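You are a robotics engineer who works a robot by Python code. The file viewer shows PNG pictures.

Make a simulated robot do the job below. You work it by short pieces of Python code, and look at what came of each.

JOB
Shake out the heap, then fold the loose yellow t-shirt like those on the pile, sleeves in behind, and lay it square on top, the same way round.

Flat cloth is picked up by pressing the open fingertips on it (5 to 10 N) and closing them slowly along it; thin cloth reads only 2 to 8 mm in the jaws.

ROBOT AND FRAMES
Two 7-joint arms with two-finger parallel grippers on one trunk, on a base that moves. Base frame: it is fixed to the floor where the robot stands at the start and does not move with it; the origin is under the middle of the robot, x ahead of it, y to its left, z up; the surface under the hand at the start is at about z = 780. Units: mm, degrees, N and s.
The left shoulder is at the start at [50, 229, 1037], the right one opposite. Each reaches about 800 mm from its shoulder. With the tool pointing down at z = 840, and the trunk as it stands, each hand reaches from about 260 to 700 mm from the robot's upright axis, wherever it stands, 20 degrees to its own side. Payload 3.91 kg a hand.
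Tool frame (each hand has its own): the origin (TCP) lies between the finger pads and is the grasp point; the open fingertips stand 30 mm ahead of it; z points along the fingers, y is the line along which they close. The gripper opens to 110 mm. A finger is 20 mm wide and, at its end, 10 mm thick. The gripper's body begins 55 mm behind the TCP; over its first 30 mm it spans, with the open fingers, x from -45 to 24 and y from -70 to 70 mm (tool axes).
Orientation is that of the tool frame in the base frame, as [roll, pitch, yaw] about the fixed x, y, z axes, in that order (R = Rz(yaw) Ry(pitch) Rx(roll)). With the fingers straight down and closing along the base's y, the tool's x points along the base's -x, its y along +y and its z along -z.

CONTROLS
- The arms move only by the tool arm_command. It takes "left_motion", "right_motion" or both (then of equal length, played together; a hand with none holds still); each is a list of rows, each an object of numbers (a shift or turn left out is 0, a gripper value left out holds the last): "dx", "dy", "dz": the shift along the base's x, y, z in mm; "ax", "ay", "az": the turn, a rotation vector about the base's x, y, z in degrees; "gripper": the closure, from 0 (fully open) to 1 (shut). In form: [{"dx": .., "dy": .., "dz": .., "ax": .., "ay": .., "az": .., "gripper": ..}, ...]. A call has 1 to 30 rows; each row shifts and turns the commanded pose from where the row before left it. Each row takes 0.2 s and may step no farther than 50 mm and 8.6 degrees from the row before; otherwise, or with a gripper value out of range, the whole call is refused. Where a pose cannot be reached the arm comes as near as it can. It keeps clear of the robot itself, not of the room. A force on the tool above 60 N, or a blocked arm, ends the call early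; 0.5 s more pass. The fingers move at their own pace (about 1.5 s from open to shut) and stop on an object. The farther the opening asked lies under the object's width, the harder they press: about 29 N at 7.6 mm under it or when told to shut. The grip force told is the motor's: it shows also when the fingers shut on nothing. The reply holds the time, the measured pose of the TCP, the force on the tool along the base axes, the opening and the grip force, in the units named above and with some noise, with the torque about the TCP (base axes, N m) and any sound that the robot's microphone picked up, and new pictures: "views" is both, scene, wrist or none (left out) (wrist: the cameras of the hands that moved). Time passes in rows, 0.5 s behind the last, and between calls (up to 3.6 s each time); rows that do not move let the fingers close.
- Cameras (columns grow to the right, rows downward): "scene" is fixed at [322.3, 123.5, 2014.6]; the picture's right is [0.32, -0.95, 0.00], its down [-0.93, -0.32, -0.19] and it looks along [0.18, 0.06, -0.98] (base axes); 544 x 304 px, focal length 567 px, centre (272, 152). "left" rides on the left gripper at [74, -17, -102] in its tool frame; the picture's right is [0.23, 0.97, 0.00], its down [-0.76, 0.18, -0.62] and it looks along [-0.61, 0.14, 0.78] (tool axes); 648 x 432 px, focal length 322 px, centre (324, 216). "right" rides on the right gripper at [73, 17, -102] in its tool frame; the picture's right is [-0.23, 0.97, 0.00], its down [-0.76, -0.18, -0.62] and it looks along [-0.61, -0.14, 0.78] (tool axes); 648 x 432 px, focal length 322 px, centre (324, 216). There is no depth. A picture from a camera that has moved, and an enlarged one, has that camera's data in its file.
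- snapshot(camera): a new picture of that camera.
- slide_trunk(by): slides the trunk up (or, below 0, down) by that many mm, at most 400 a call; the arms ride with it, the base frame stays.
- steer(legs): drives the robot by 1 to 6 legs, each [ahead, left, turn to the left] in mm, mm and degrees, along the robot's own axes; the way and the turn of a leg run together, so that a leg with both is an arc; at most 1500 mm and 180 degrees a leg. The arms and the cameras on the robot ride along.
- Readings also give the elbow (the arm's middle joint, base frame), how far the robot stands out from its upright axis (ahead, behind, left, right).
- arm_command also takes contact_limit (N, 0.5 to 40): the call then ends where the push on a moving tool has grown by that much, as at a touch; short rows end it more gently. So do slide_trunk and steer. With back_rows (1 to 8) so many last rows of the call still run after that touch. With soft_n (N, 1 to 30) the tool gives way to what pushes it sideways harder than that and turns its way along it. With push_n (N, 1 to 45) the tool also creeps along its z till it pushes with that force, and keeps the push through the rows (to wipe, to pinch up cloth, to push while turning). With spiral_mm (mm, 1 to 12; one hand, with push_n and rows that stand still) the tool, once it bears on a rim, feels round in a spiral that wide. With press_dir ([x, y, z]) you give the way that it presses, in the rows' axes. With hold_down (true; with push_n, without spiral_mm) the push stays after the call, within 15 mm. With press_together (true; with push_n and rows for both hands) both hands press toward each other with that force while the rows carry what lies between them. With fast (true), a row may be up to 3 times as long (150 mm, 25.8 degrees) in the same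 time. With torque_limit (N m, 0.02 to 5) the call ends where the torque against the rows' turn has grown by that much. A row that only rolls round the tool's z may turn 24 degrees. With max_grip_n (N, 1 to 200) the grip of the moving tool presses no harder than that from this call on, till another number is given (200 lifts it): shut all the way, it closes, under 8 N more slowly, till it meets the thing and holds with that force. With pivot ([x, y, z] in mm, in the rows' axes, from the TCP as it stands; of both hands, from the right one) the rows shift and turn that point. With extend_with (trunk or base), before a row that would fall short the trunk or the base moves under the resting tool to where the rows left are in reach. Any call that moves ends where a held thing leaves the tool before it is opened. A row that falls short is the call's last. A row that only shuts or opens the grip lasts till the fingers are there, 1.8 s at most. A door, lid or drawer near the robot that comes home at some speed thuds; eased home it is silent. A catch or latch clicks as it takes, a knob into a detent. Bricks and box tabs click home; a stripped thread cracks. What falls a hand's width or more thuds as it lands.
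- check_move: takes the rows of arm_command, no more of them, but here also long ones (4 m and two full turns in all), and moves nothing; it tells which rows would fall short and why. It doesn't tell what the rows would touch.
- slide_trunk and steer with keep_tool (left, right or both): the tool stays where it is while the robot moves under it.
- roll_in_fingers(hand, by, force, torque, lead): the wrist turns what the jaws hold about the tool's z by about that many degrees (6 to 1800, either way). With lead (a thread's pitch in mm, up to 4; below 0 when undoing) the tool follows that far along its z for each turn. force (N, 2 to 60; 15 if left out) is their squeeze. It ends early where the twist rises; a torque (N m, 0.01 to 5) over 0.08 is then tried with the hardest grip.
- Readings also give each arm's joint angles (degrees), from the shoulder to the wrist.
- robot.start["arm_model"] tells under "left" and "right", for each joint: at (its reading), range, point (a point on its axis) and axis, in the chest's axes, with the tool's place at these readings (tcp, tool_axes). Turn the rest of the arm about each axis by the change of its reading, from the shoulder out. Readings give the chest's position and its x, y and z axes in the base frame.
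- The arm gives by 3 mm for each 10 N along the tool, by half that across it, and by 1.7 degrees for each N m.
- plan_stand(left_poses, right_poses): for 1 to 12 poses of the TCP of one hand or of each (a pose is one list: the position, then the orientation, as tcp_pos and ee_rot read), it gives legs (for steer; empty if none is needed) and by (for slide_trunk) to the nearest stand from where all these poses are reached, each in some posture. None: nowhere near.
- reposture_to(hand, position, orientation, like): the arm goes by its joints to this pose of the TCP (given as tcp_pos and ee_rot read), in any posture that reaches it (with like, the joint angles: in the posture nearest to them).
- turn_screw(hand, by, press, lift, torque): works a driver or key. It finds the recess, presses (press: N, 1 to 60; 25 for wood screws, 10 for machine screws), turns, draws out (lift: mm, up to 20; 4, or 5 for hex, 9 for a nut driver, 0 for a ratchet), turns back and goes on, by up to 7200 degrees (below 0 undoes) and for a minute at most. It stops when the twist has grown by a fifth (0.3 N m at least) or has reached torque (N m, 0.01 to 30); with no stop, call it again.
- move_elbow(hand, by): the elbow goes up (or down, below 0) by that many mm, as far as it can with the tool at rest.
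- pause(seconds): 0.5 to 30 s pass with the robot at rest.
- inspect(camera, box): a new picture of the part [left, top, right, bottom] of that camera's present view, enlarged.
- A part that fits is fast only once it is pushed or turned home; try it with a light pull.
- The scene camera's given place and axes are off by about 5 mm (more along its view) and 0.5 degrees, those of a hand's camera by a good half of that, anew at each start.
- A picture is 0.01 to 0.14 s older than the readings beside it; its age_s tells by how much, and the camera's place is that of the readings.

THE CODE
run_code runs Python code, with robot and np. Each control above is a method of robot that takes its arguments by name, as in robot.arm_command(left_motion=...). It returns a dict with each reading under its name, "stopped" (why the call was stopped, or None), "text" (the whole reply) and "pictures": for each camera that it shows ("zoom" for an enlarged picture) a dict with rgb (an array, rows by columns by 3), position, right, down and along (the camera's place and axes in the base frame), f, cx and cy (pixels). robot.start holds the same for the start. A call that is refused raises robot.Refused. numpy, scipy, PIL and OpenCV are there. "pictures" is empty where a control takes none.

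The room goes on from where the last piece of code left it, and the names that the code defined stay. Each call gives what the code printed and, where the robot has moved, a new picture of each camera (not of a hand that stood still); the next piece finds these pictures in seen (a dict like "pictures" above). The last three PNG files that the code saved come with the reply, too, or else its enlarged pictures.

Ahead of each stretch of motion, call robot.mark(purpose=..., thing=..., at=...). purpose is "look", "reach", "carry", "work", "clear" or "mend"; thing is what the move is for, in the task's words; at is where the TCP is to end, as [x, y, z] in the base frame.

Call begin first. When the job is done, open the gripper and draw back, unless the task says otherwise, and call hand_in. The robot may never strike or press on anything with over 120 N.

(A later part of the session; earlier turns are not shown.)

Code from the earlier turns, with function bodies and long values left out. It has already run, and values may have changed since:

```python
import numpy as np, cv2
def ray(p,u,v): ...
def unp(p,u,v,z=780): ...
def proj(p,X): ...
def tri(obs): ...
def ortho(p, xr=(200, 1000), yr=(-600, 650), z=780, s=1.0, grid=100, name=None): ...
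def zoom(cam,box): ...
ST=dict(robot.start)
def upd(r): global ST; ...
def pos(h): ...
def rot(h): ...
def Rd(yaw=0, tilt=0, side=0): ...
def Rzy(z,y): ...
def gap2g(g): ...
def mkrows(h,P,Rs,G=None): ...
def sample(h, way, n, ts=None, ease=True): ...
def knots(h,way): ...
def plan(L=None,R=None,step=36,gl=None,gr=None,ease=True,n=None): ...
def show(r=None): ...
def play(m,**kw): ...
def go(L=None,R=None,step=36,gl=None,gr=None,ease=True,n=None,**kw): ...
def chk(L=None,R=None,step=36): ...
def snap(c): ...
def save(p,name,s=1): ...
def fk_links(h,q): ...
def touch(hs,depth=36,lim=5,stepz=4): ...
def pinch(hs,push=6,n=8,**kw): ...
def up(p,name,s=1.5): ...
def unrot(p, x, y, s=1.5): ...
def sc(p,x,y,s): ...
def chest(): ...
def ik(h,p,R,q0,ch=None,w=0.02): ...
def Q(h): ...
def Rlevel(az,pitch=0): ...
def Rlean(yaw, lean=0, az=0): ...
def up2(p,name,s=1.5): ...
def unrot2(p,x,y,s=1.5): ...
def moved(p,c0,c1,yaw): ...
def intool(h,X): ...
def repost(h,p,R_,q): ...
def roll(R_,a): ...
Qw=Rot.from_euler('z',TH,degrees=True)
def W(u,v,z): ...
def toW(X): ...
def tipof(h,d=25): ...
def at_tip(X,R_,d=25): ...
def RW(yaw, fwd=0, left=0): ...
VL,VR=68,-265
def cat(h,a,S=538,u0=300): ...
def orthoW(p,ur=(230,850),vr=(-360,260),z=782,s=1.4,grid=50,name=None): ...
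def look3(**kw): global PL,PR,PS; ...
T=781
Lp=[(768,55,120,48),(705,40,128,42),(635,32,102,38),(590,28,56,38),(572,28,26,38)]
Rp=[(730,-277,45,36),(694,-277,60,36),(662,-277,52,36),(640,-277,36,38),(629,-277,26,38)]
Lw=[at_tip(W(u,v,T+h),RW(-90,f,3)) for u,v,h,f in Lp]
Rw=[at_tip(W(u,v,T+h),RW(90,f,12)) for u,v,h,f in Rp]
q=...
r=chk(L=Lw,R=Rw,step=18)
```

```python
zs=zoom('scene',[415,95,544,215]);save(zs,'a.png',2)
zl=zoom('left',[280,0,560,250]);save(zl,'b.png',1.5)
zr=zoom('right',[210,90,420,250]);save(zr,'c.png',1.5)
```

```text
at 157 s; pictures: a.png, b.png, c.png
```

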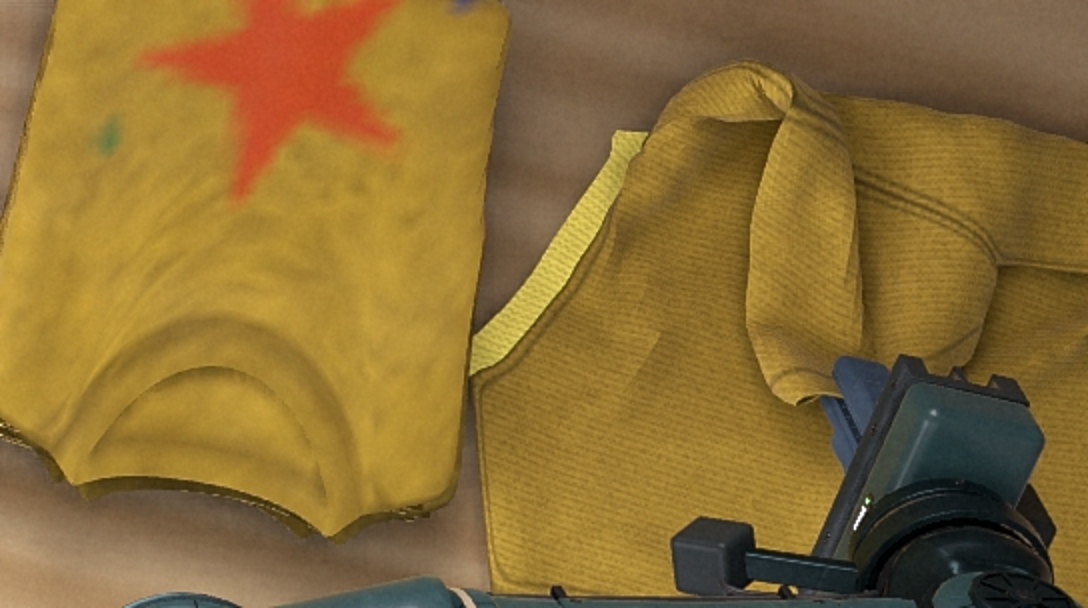

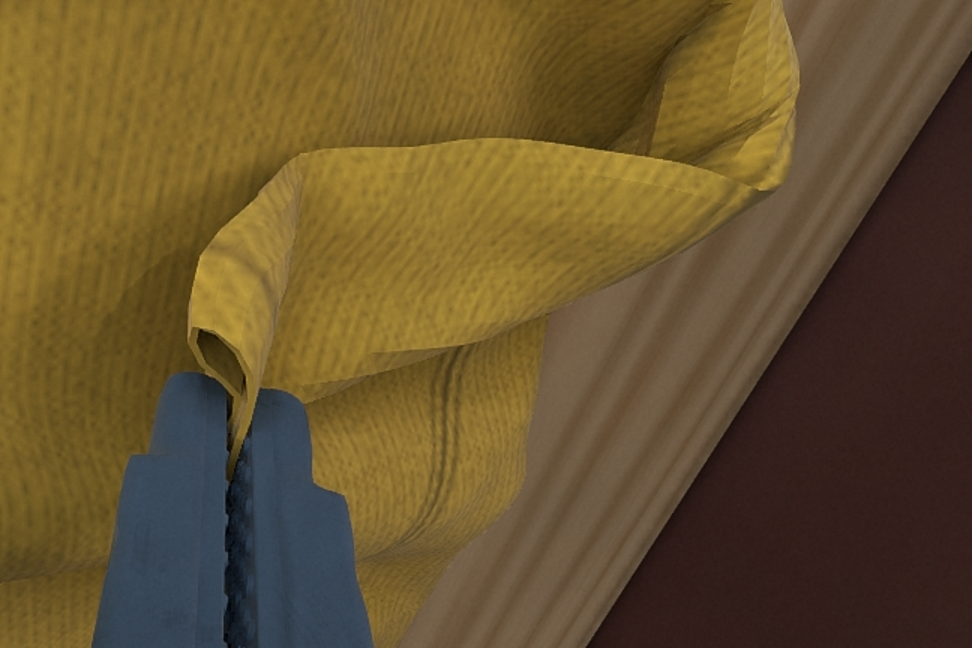

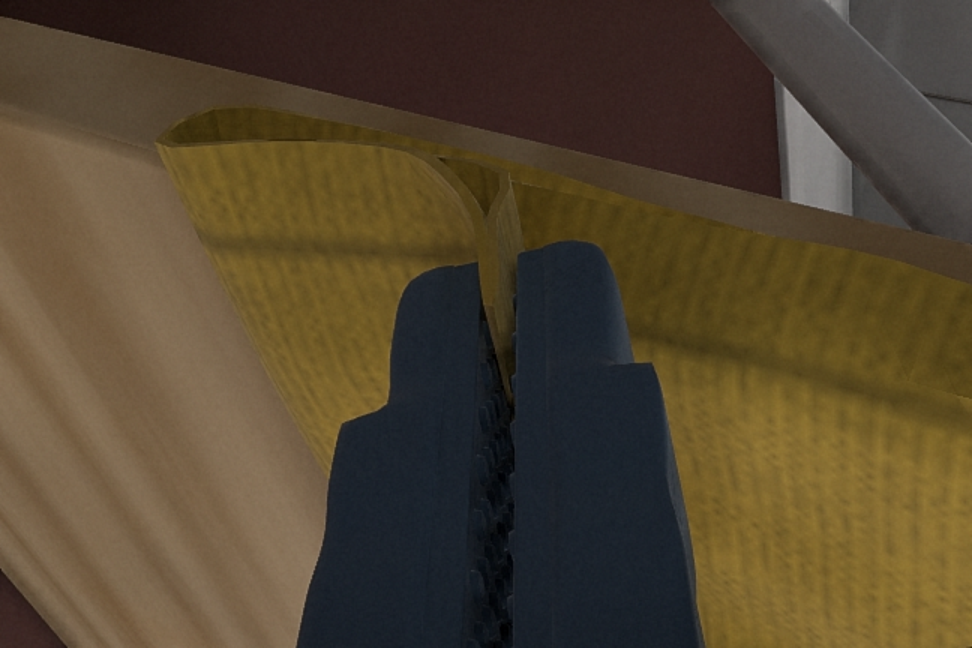

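```python
robot.mark(purpose='work',thing='fold the far side and sleeve in',at=W(530,36,826).round().tolist())
go(L=[at_tip(W(546,36,T+26),RW(-95,36,3))],R=[at_tip(W(606,-277,T+25),RW(90,38,12))],step=9);show()
zs=zoom('scene',[415,95,544,215]);save(zs,'a.png',2)
```

```text
| left joints allow a turn about the tool's z of: [360.0, -30.0] right joints allow a turn about the tool's z of: [40.0, -320.0]
L p[621.3, -251.4, 827.1] r[144.2, -5.3, 92.7] F[0.1, 0.2, 0.0] gap 2.5 gf 28.5 el[409.0, 9.2, 1017.8] q[78.9, 19.7, -94.2, 97.4, -137.9, 81.1, 169.7]
R p[708.6, -562.2, 825.0] r[-141.3, 9.4, -77.2] F[0.1, 0.4, -1.0] gap 2.6 gf 23.0 el[381.1, -780.2, 1094.0] q[98.0, 53.8, -120.8, 92.8, -109.1, 29.3, 138.8]
t 158.1 stop None chest [94.5, -333.5, 1076.9] out [620.0, 300.0, 370.0, 540.0]
at 158 s; pictures: scene, right, left, a.png
```

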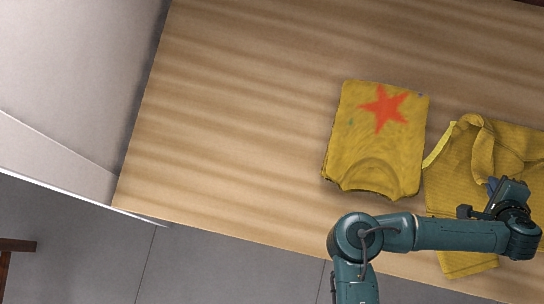

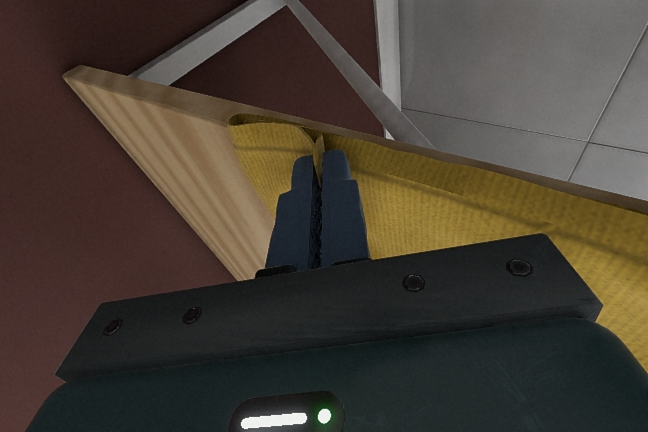

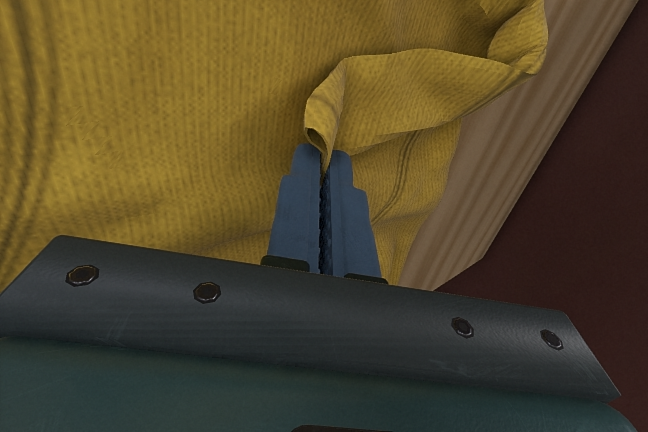

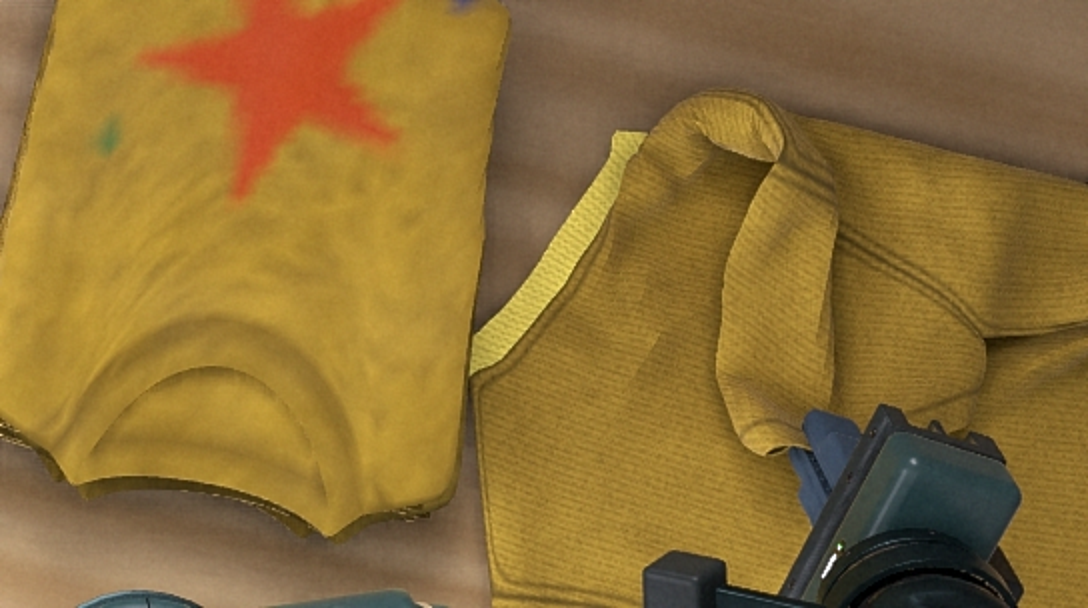

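```python
robot.mark(purpose='clear',thing='folded side of the t-shirt',at=W(590,120,1000).round().tolist())
play({'left_motion':[dict(gripper=gap2g(14))],'right_motion':[dict(gripper=gap2g(14))]})
def back(h,d,upz=0): return (pos(h)-rot(h).as_matrix()[:,2]*d+[0,0,upz],None)
Lw=[back('left',45),at_tip(W(560,110,T+190),RW(-100,10,0))]
Rw=[back('right',45),at_tip(W(480,-280,T+200),RW(90,5,5))]
go(L=Lw,R=Rw,step=24);show()
look3(ur=(280,800))
```

```text
| left joints allow a turn about the tool's z of: [360.0, -30.0] right joints allow a turn about the tool's z of: [40.0, -320.0]
| left joints allow a turn about the tool's z of: [300.0, -40.0] right joints allow a turn about the tool's z of: [40.0, -300.0]
L p[638.2, -175.2, 995.4] r[170.1, -1.7, 85.2] F[-0.1, 0.2, -0.1] gap 13.5 gf 0.1 el[403.9, 32.0, 1104.9] q[94.7, 24.0, -77.6, 78.4, -96.9, 98.9, 133.4]
R p[595.2, -572.7, 1006.8] r[-174.9, 5.0, -84.6] F[-0.4, 0.1, 0.0] gap 13.6 gf 0.2 el[351.0, -784.1, 1178.0] q[123.4, 54.6, -113.7, 97.1, -70.2, 85.0, 128.6]
t 161.6 stop None chest [94.5, -333.6, 1077.3] out [600.0, 300.0, 400.0, 540.0]
at 162 s; pictures: scene, right, left, a.png, b.png, c.png
```

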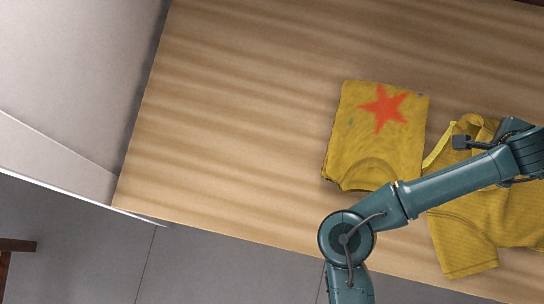

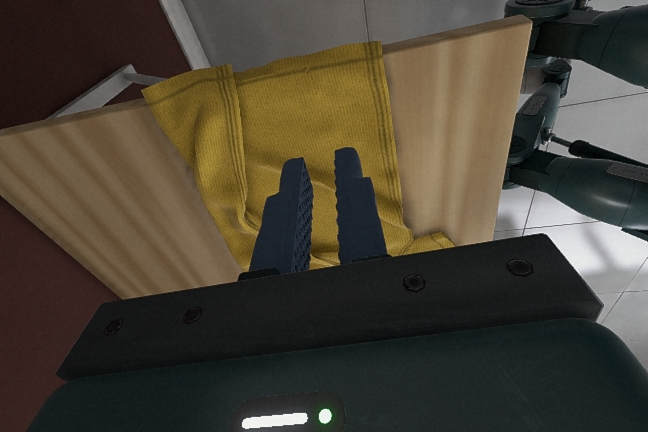

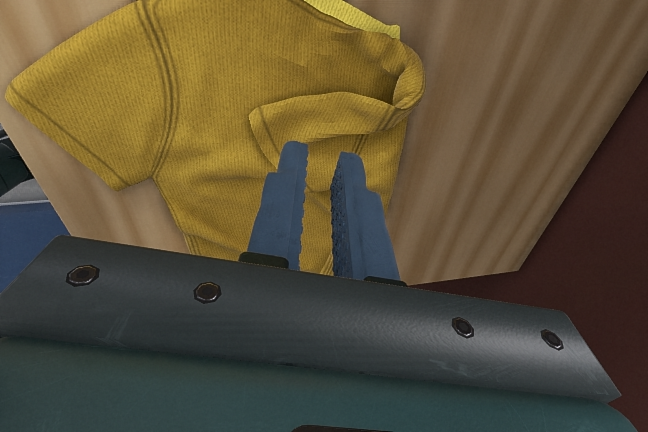

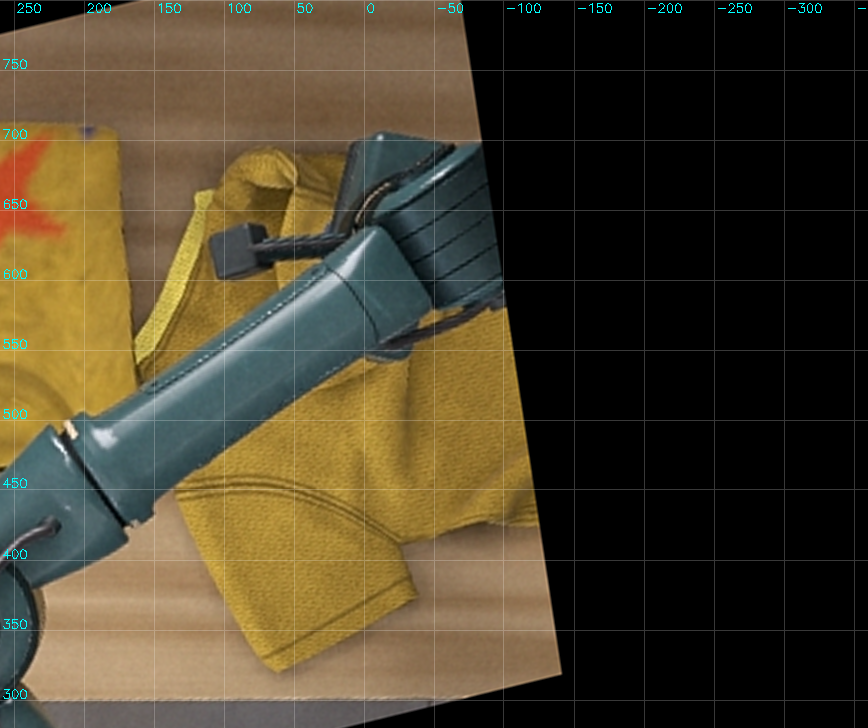

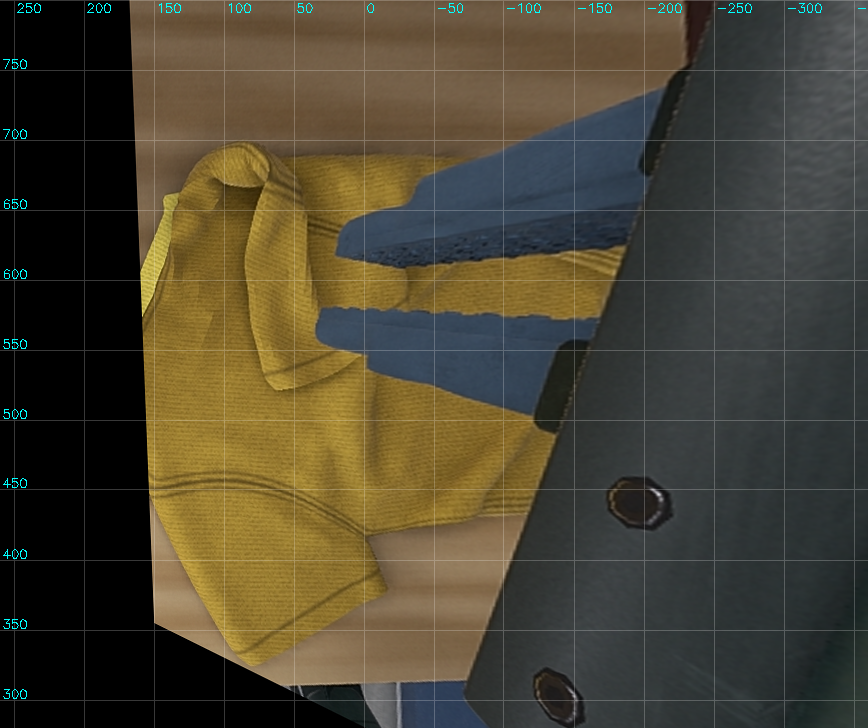

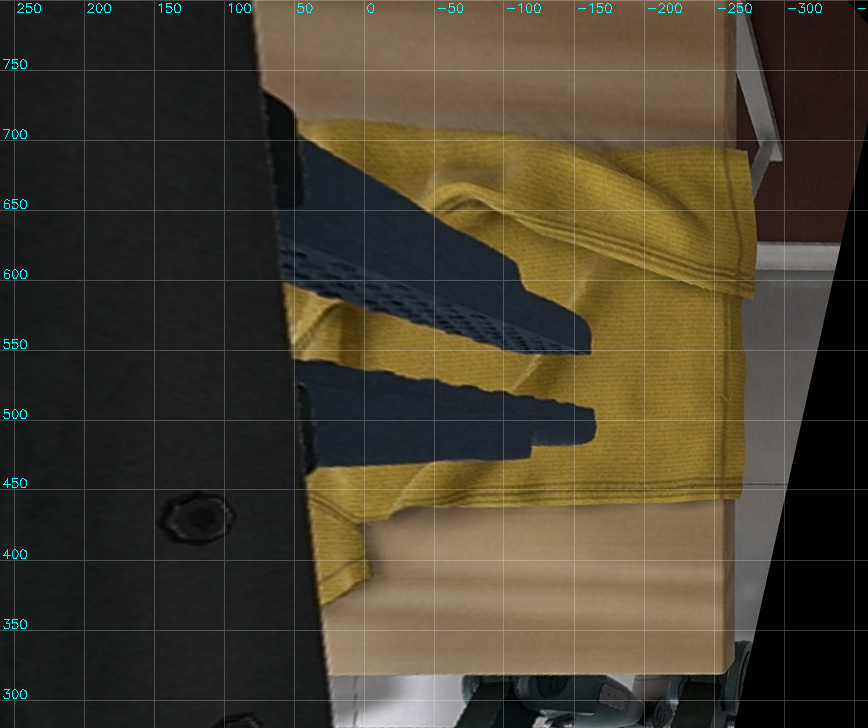

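```python
PL0=PL
zl0=zoom('left',[330,15,450,135]);save(zl0,'a.png',1.5)
w=at_tip(W(668,108,T+62),RW(-90,18,0));print(ik('left',*w,Q('left')))
robot.mark(purpose='reach',thing='far shoulder of the t-shirt',at=w[0].round().tolist())
go(L=[w],gl=gap2g(38),step=24);show()
zl=zoom('left',[190,30,460,220]);save(zl,'b.png',1.5)
```

```text
(array([  84.,   13.,  -84.,   52., -109.,   76.,  130.]), 0.0, array([ 424.,  -23., 1048.]))
| left joints allow a turn about the tool's z of: [300.0, -40.0]
L p[743.6, -167.2, 866.6] r[162.3, -0.2, 94.8] F[0.0, 0.3, 0.0] gap 37.5 gf 0.1 el[423.8, -25.1, 1047.0] q[83.8, 13.0, -82.9, 51.6, -109.5, 76.9, 129.3]
R p[595.3, -572.8, 1006.4] r[-174.9, 5.0, -84.6] F[-0.2, 0.3, -0.1] gap 13.6 gf 0.1 el[351.0, -784.1, 1178.0] q[123.4, 54.6, -113.7, 97.2, -70.3, 85.0, 128.6]
t 163.4 stop None chest [94.5, -333.6, 1077.3] out [700.0, 300.0, 340.0, 540.0]
at 163 s; pictures: scene, left, a.png, b.png
```

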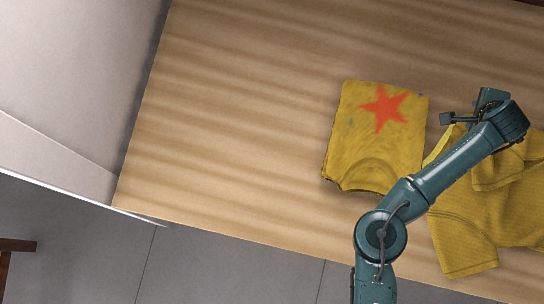

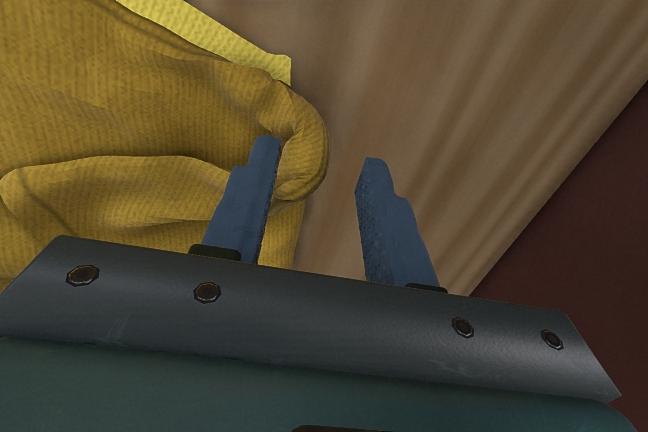

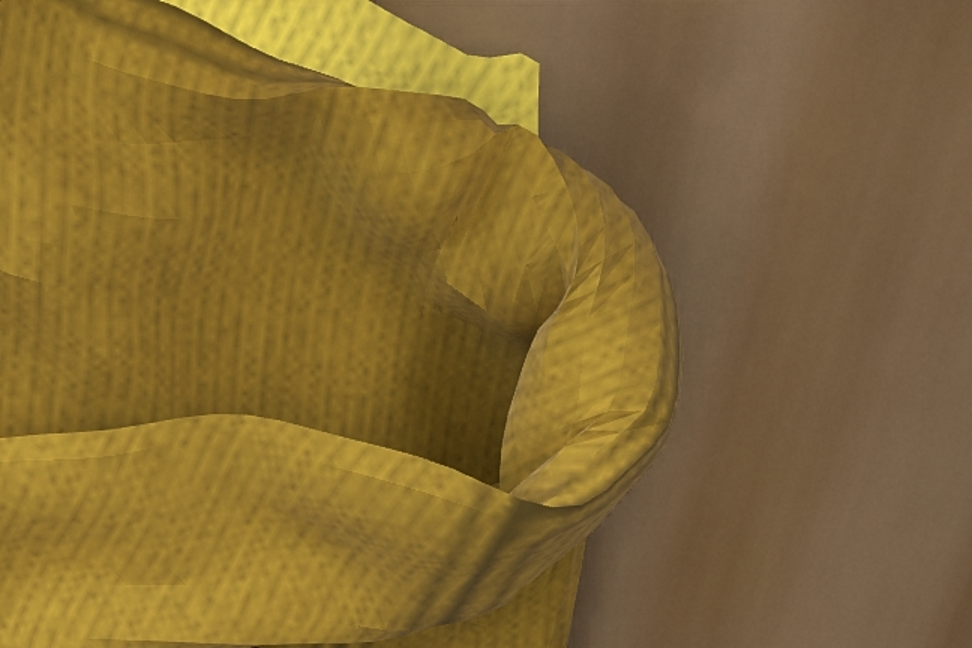

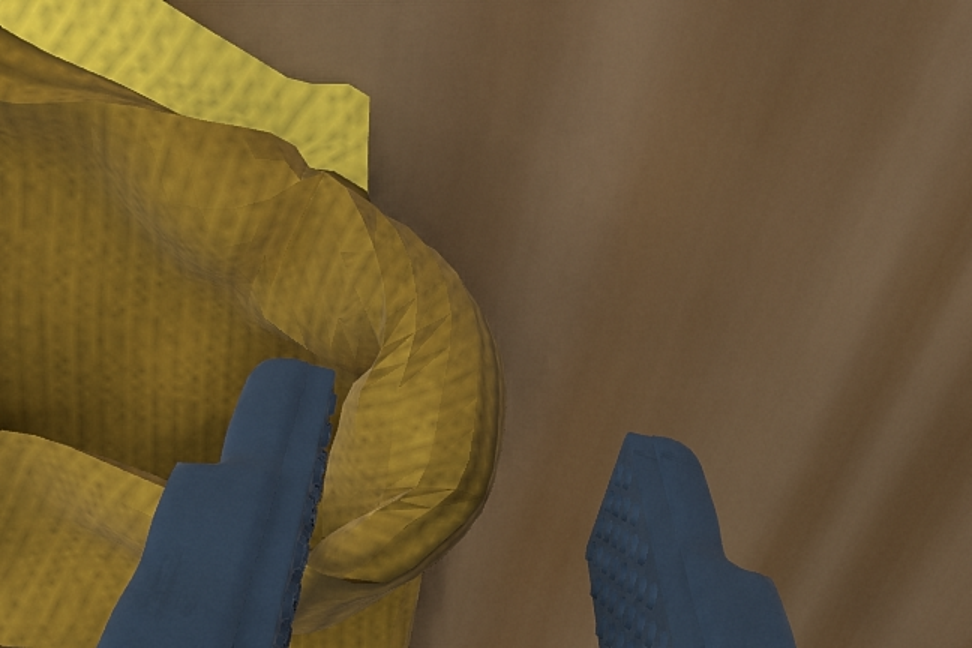

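```python
for nm,a_,b_ in [('collar',(539,63),(370,97)),('rim0',(505,125),(318,172)),('rim1',(643,412),(452,490)),('rim2',(560,505),(375,582)),('inner',(533,335),(372,368)),('out',(678,370),(503,410))]:
    X,res=tri([sc(zl0,*a_,1.5),sc(zl,*b_,1.5)]);print(nm,(toW(X)-[0,0,T]).round(),res)
```

```text
collar [660. 141.   5.] [array([3.4, 6.2]), array([-3.8, -7.2])]
rim0 [649. 135.  23.] [array([4.5, 6.7]), array([-5.3, -8.1])]
rim1 [668. 102.  52.] [array([2.4, 1. ]), array([-2.5, -1.3])]
rim2 [658.  87.  53.] [array([6.4, 2.7]), array([-6.8, -3.5])]
inner [664. 102.  15.] [array([5.3, 3.6]), array([-5.4, -4.3])]
out [685. 100.  25.] [array([0.5, 0.3]), array([-0.5, -0.3])]
at 163 s; pictures: none, as the robot has not moved
```

```python
w=at_tip(W(668,111,T+32),RW(-90,18,0))
robot.mark(purpose='reach',thing='far shoulder of the t-shirt',at=w[0].round().tolist())
go(L=[w],gl=gap2g(46),step=10)
pinch(['left'],push=None,n=5);upd(robot.pause(seconds=.5));show()
zl=zoom('left',[190,30,460,220]);save(zl,'b.png',1.5)
w=at_tip(W(680,160,T+24),RW(-90,18,-22))
robot.mark(purpose='work',thing='square the far shoulder',at=w[0].round().tolist())
go(L=[at_tip(W(674,138,T+34),RW(-90,18,-10)),w],step=16);show()
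zs=zoom('scene',[415,95,544,215]);save(zs,'a.png',2)
```

```text
| left joints allow a turn about the tool's z of: [300.0, -40.0]
| left joints allow a turn about the tool's z of: [300.0, -40.0]
L p[743.7, -164.6, 837.3] r[162.1, 0.3, 95.2] F[0.2, 0.2, 0.2] gap 2.8 gf 28.9 el[422.0, -24.0, 1031.9] q[81.1, 13.1, -83.5, 50.9, -110.6, 73.7, 129.6]
R p[595.3, -572.8, 1006.4] r[-174.9, 5.0, -84.6] F[-0.2, 0.4, -0.2] gap 13.6 gf 0.0 el[351.0, -784.1, 1178.0] q[123.4, 54.6, -113.7, 97.2, -70.3, 85.0, 128.6]
t 168.6 stop None chest [94.5, -333.6, 1077.3] out [700.0, 300.0, 340.0, 540.0]
| left joints allow a turn about the tool's z of: [270.0, -60.0]
L p[750.0, -105.9, 827.3] r[160.2, 20.9, 88.0] F[0.0, 0.0, 0.0] gap 2.8 gf 29.1 el[395.9, 30.9, 1004.0] q[74.1, 23.9, -70.9, 48.5, -94.1, 64.9, 105.6]
R p[595.3, -572.8, 1006.4] r[-174.9, 5.0, -84.6] F[-0.1, 0.3, 0.1] gap 13.6 gf 0.0 el[351.0, -784.1, 1178.0] q[123.4, 54.7, -113.7, 97.2, -70.3, 85.0, 128.6]
t 170.5 stop None chest [94.5, -333.6, 1077.3] out [720.0, 300.0, 400.0, 540.0]
at 171 s; pictures: scene, left, b.png, a.png
```

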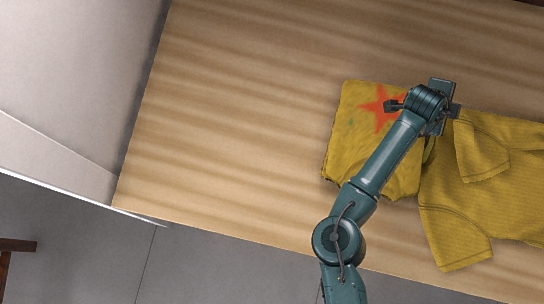

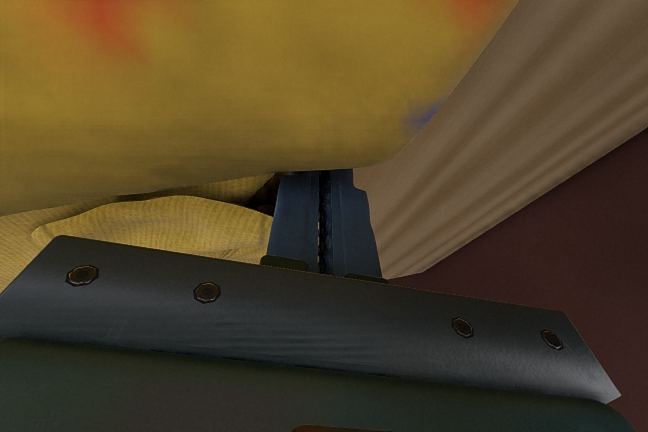

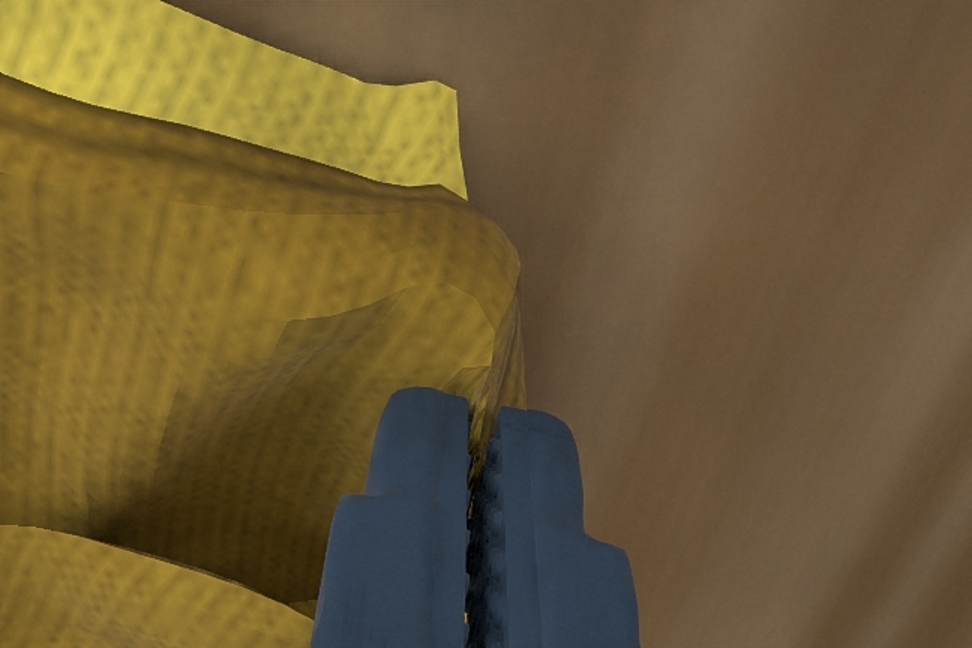

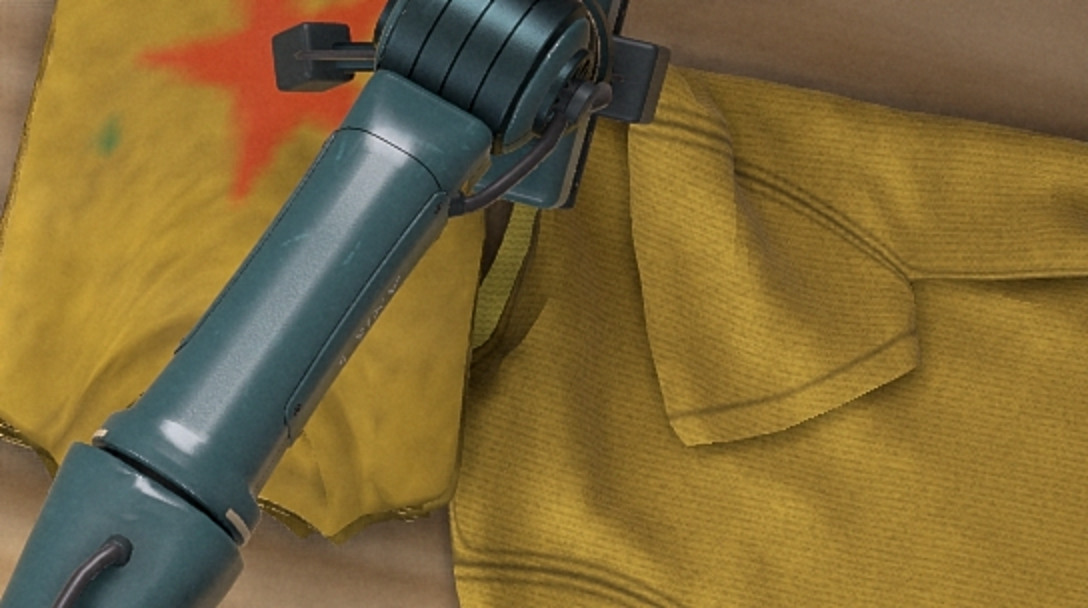

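```python
robot.mark(purpose='clear',thing='far shoulder of the t-shirt',at=W(440,130,1000).round().tolist())
play({'left_motion':[dict(gripper=gap2g(14))]})
Lw=[back('left',40,10),at_tip(W(450,150,T+210),RW(-100,0,0))]
go(L=Lw,step=26);show()
look3(ur=(280,800))
```

```text
| left joints allow a turn about the tool's z of: [270.0, -60.0]
| left joints allow a turn about the tool's z of: [310.0, -30.0]
L p[529.9, -144.7, 1015.3] r[-179.7, -0.2, 84.8] F[0.3, 0.4, 0.0] gap 13.8 gf 0.1 el[359.0, 93.0, 1139.9] q[103.4, 37.5, -84.4, 98.6, -77.1, 102.1, 142.8]
R p[595.3, -572.9, 1006.4] r[-174.9, 5.0, -84.6] F[-0.3, 0.3, -0.3] gap 13.6 gf 0.0 el[351.0, -784.1, 1178.0] q[123.4, 54.7, -113.7, 97.2, -70.3, 84.9, 128.6]
t 174.1 stop None chest [94.5, -333.7, 1077.8] out [530.0, 300.0, 460.0, 540.0]
at 174 s; pictures: scene, left, a.png, b.png, c.png
```

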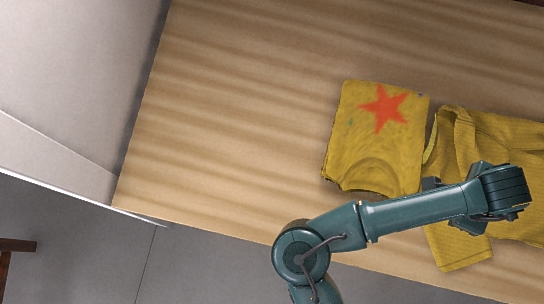

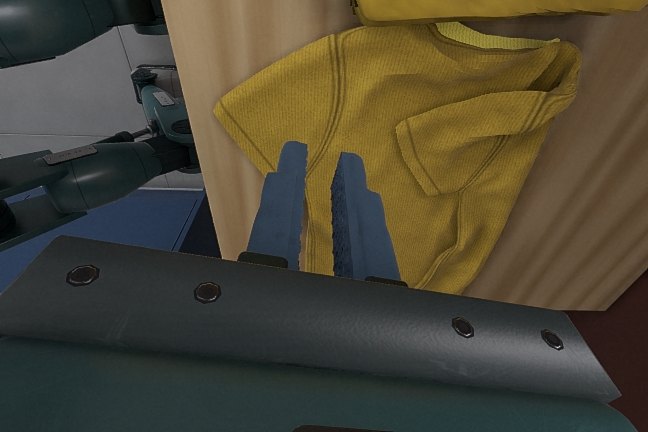

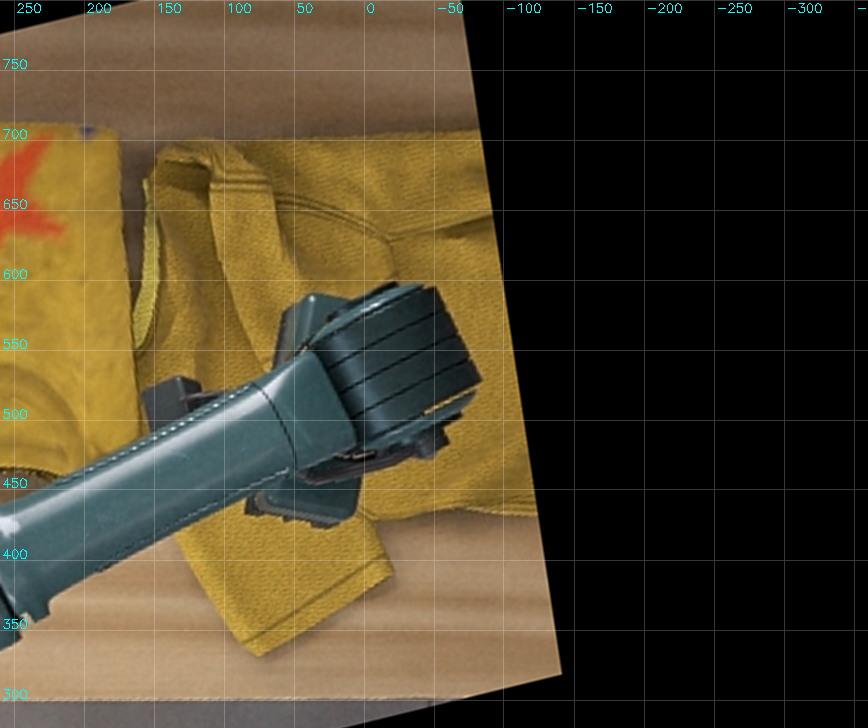

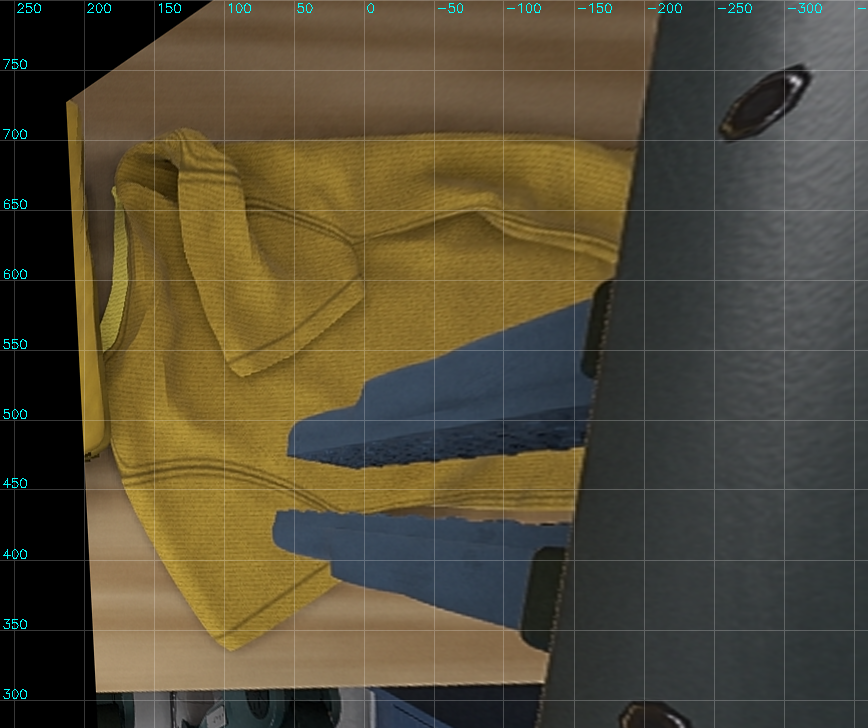

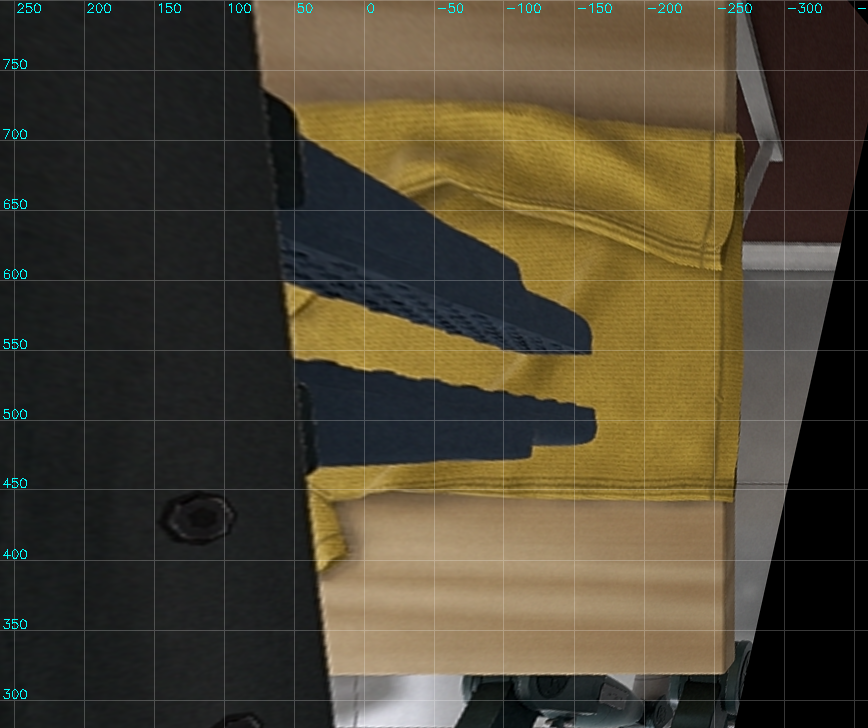

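```python
Lw=[at_tip(W(366,92,T+90),RW(-90,0,0)),at_tip(W(358,87,T+24),RW(-90,0,0))]
Rw=[at_tip(W(462,-238,T+90),RW(90,0,0)),at_tip(W(457,-226,T+24),RW(90,0,0))]
r=chk(L=Lw,R=Rw)
if 'every row is in reach' in r['text']:
    robot.mark(purpose='reach',thing='near cuff and side seam',at=Lw[-1][0].round().tolist())
    go(L=Lw,R=Rw,gl=gap2g(40),gr=gap2g(40),step=24);show()
```

```text
every row is in reach
| left joints allow a turn about the tool's z of: [340.0, 0.0] right joints allow a turn about the tool's z of: [30.0, -310.0]
L p[445.1, -214.1, 830.1] r[179.9, 0.3, 95.0] F[0.1, 0.4, 0.0] gap 39.8 gf 0.1 el[379.1, -9.0, 1231.1] q[123.2, 15.5, -138.1, 119.1, -72.9, 44.0, 172.3]
R p[570.6, -518.5, 829.1] r[-179.8, 0.2, -85.2] F[-0.4, 0.3, 0.1] gap 39.6 gf 0.0 el[406.1, -744.2, 1133.0] q[106.4, 44.9, -122.7, 102.8, -82.7, 67.0, 143.2]
t 176.6 stop None chest [94.5, -333.6, 1077.6] out [510.0, 300.0, 360.0, 510.0]
at 177 s; pictures: scene, right, left
```

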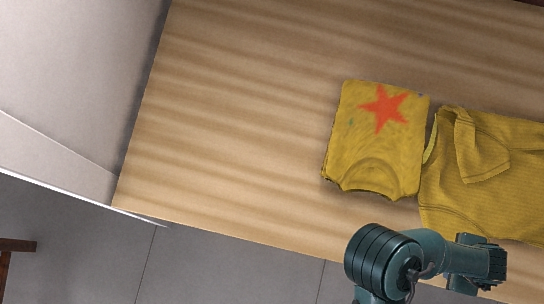

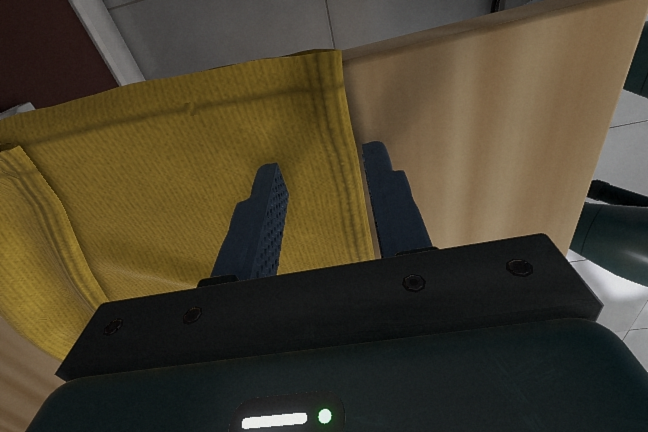

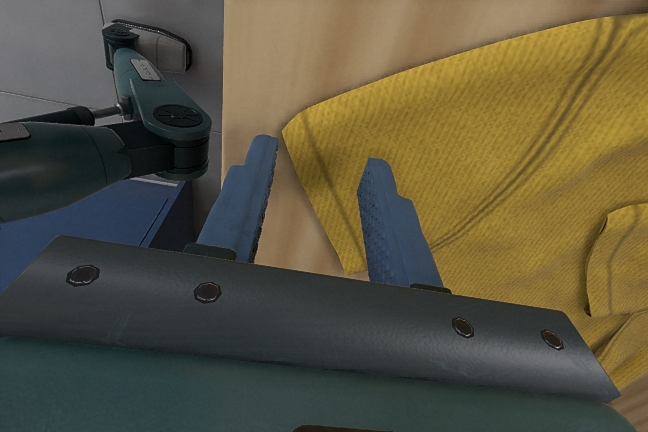

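```python
pl=seen['left'];pr=seen['right']
for px in [(282,131),(344,274),(400,72),(520,35)]: print('L',toW(unp(pl,*px,T+3)).round())
for px in [(342,50),(360,165),(378,260),(200,70),(500,17)]: print('R',toW(unp(pr,*px,T+3)).round())
print(toW(tipof('left')).round(),toW(tipof('right')).round())
```

```text
L [337.  93. 784.]
L [394.  -0. 784.]
L [383. 131. 784.]
L [425. 156. 784.]
R [ 440. -269.  784.]
R [ 441. -214.  784.]
R [ 442. -141.  784.]
R [ 501. -275.  784.]
R [ 378. -266.  784.]
[359.  88. 805.] [ 458. -226.  804.]
at 177 s; pictures: none, as the robot has not moved
```

```python
robot.mark(purpose='reach',thing='near cuff and side seam',at=W(376,88,812).round().tolist())
touch(['left','right'],depth=21,lim=4,stepz=3.5);show()
def pinch2(shifts,push=6,n=8):
    m={}
    for h,sh in shifts.items():
        g0=gap2g(ST[h+'_finger_gap']);sh=np.array(sh,float)/n
        m[h+'_motion']=[dict(gripper=float(g0))]*2+[dict(gripper=float(g0+(1-g0)*(i+1)/n),dx=float(sh[0]),dy=float(sh[1])) for i in range(n)]+[dict(gripper=1.0)]*2
    return play(m,push_n=push)
pinch2({'left':Qw.apply([15,0,0]),'right':Qw.apply([15,0,0])});show()
```

```text
| left joints allow a turn about the tool's z of: [350.0, 0.0] right joints allow a turn about the tool's z of: [30.0, -310.0] stopped in row 6 (right hand): the force on the tool changed by as much as was asked; the commanded pose now lies on the row's line, as far along as the tool got
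STOPPED stopped in row 6 (right hand): the force on the tool changed by as much as was asked; the commanded pose now lies on the row's line, as far along as the tool got
L p[444.3, -214.5, 816.0] r[179.9, 0.2, 95.0] F[0.0, 0.3, 0.0] gap 39.8 gf 0.1 el[382.9, -26.8, 1234.1] q[123.6, 11.9, -141.7, 118.6, -72.1, 39.3, 172.4]
R p[571.3, -518.2, 817.1] r[-179.7, 0.2, -85.2] F[0.3, 0.2, 1.7] gap 39.6 gf 0.1 el[409.1, -742.0, 1127.0] q[105.0, 44.5, -123.2, 102.2, -83.8, 65.6, 143.5]
t 178.2 stop stopped in row 6 (right hand): the force on the tool changed by as much as was asked; the commanded pose now lies on the row's line, as far along as the tool got chest [94.3, -333.7, 1077.3] out [510.0, 300.0, 340.0, 510.0]
| left joints allow a turn about the tool's z of: [340.0, 0.0] right joints allow a turn about the tool's z of: [30.0, -310.0]
L p[458.8, -213.4, 809.8] r[-179.9, 0.3, 95.0] F[-1.4, 0.5, 6.3] gap 4.4 gf 3.3 el[387.9, -25.1, 1222.9] q[121.4, 12.2, -141.6, 115.0, -71.0, 40.3, 169.1]
R p[584.7, -516.2, 817.1] r[-179.9, 0.1, -84.8] F[-1.4, -0.3, 4.5] gap 4.5 gf 4.0 el[415.0, -735.1, 1124.9] q[104.0, 42.8, -122.4, 98.5, -82.5, 66.1, 140.9]
t 180.8 stop None chest [93.7, -333.5, 1077.6] out [530.0, 300.0, 340.0, 500.0]
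at 181 s; pictures: scene, right, left
```

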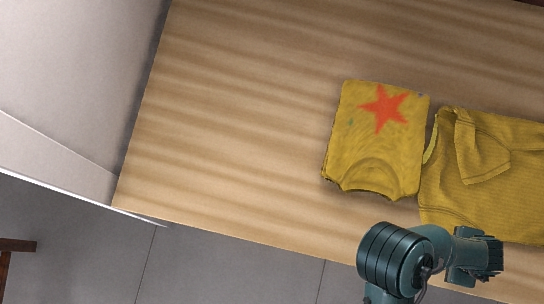

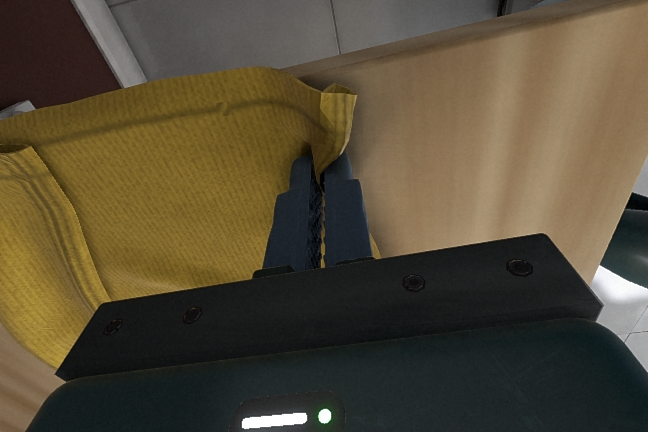

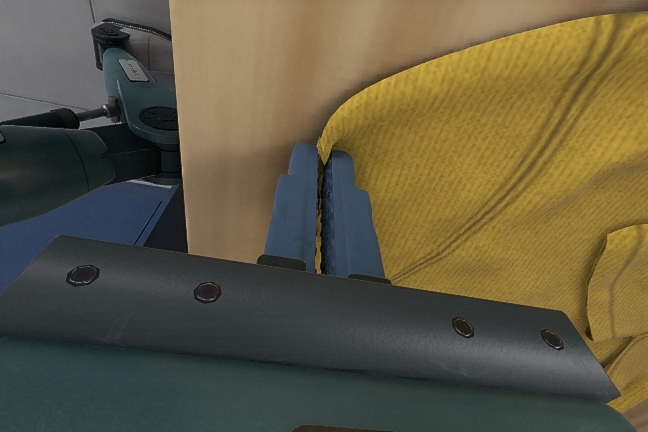

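```python
zL,zR=785,792
print(toW(tipof('left')).round(),toW(tipof('right')).round())
Lp=[(396,55,0),(448,100,0),(510,118,2),(575,100,5),(624,56,8),(645,20,9)]
Rp=[(479,20,0),(495,35,-3),(516,41,-8),(539,35,-14),(555,23,-18),(563,12,-20)]
Lw=[at_tip(W(u,90,zL+h),RW(-90,f,0)) for u,h,f in Lp]
Rw=[at_tip(W(u,-226,zR+h),RW(90,f,0)) for u,h,f in Rp]
r=chk(L=Lw,R=Rw,step=18)
if 'every row is in reach' in r['text']:
    robot.mark(purpose='work',thing='fold the near side and sleeve in',at=Lw[-1][0].round().tolist())
    go(L=Lw,R=Rw,step=17,gl=1.0,gr=1.0);upd(robot.pause(seconds=.6));show()
    look3(ur=(400,800))
```

```text
[373.  87. 785.] [ 472. -225.  792.]
every row is in reach
| left joints allow a turn about the tool's z of: [300.0, -50.0] right joints allow a turn about the tool's z of: [70.0, -280.0]
L p[726.0, -186.9, 828.0] r[170.6, -0.1, 94.9] F[-0.5, 0.3, 0.3] gap 4.3 gf 3.3 el[432.9, -69.9, 1100.0] q[96.2, 3.8, -125.3, 43.8, -65.0, 64.0, 125.0]
R p[684.3, -508.0, 825.5] r[160.0, -0.2, -84.9] F[-0.1, 0.6, 1.3] gap 2.8 gf 29.2 el[471.8, -597.0, 1071.9] q[90.5, 15.6, -116.1, 36.2, -62.5, 94.7, 107.1]
t 186.3 stop None chest [94.5, -333.5, 1077.9] out [690.0, 300.0, 300.0, 360.0]
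at 186 s; pictures: scene, right, left, a.png, b.png, c.png
```

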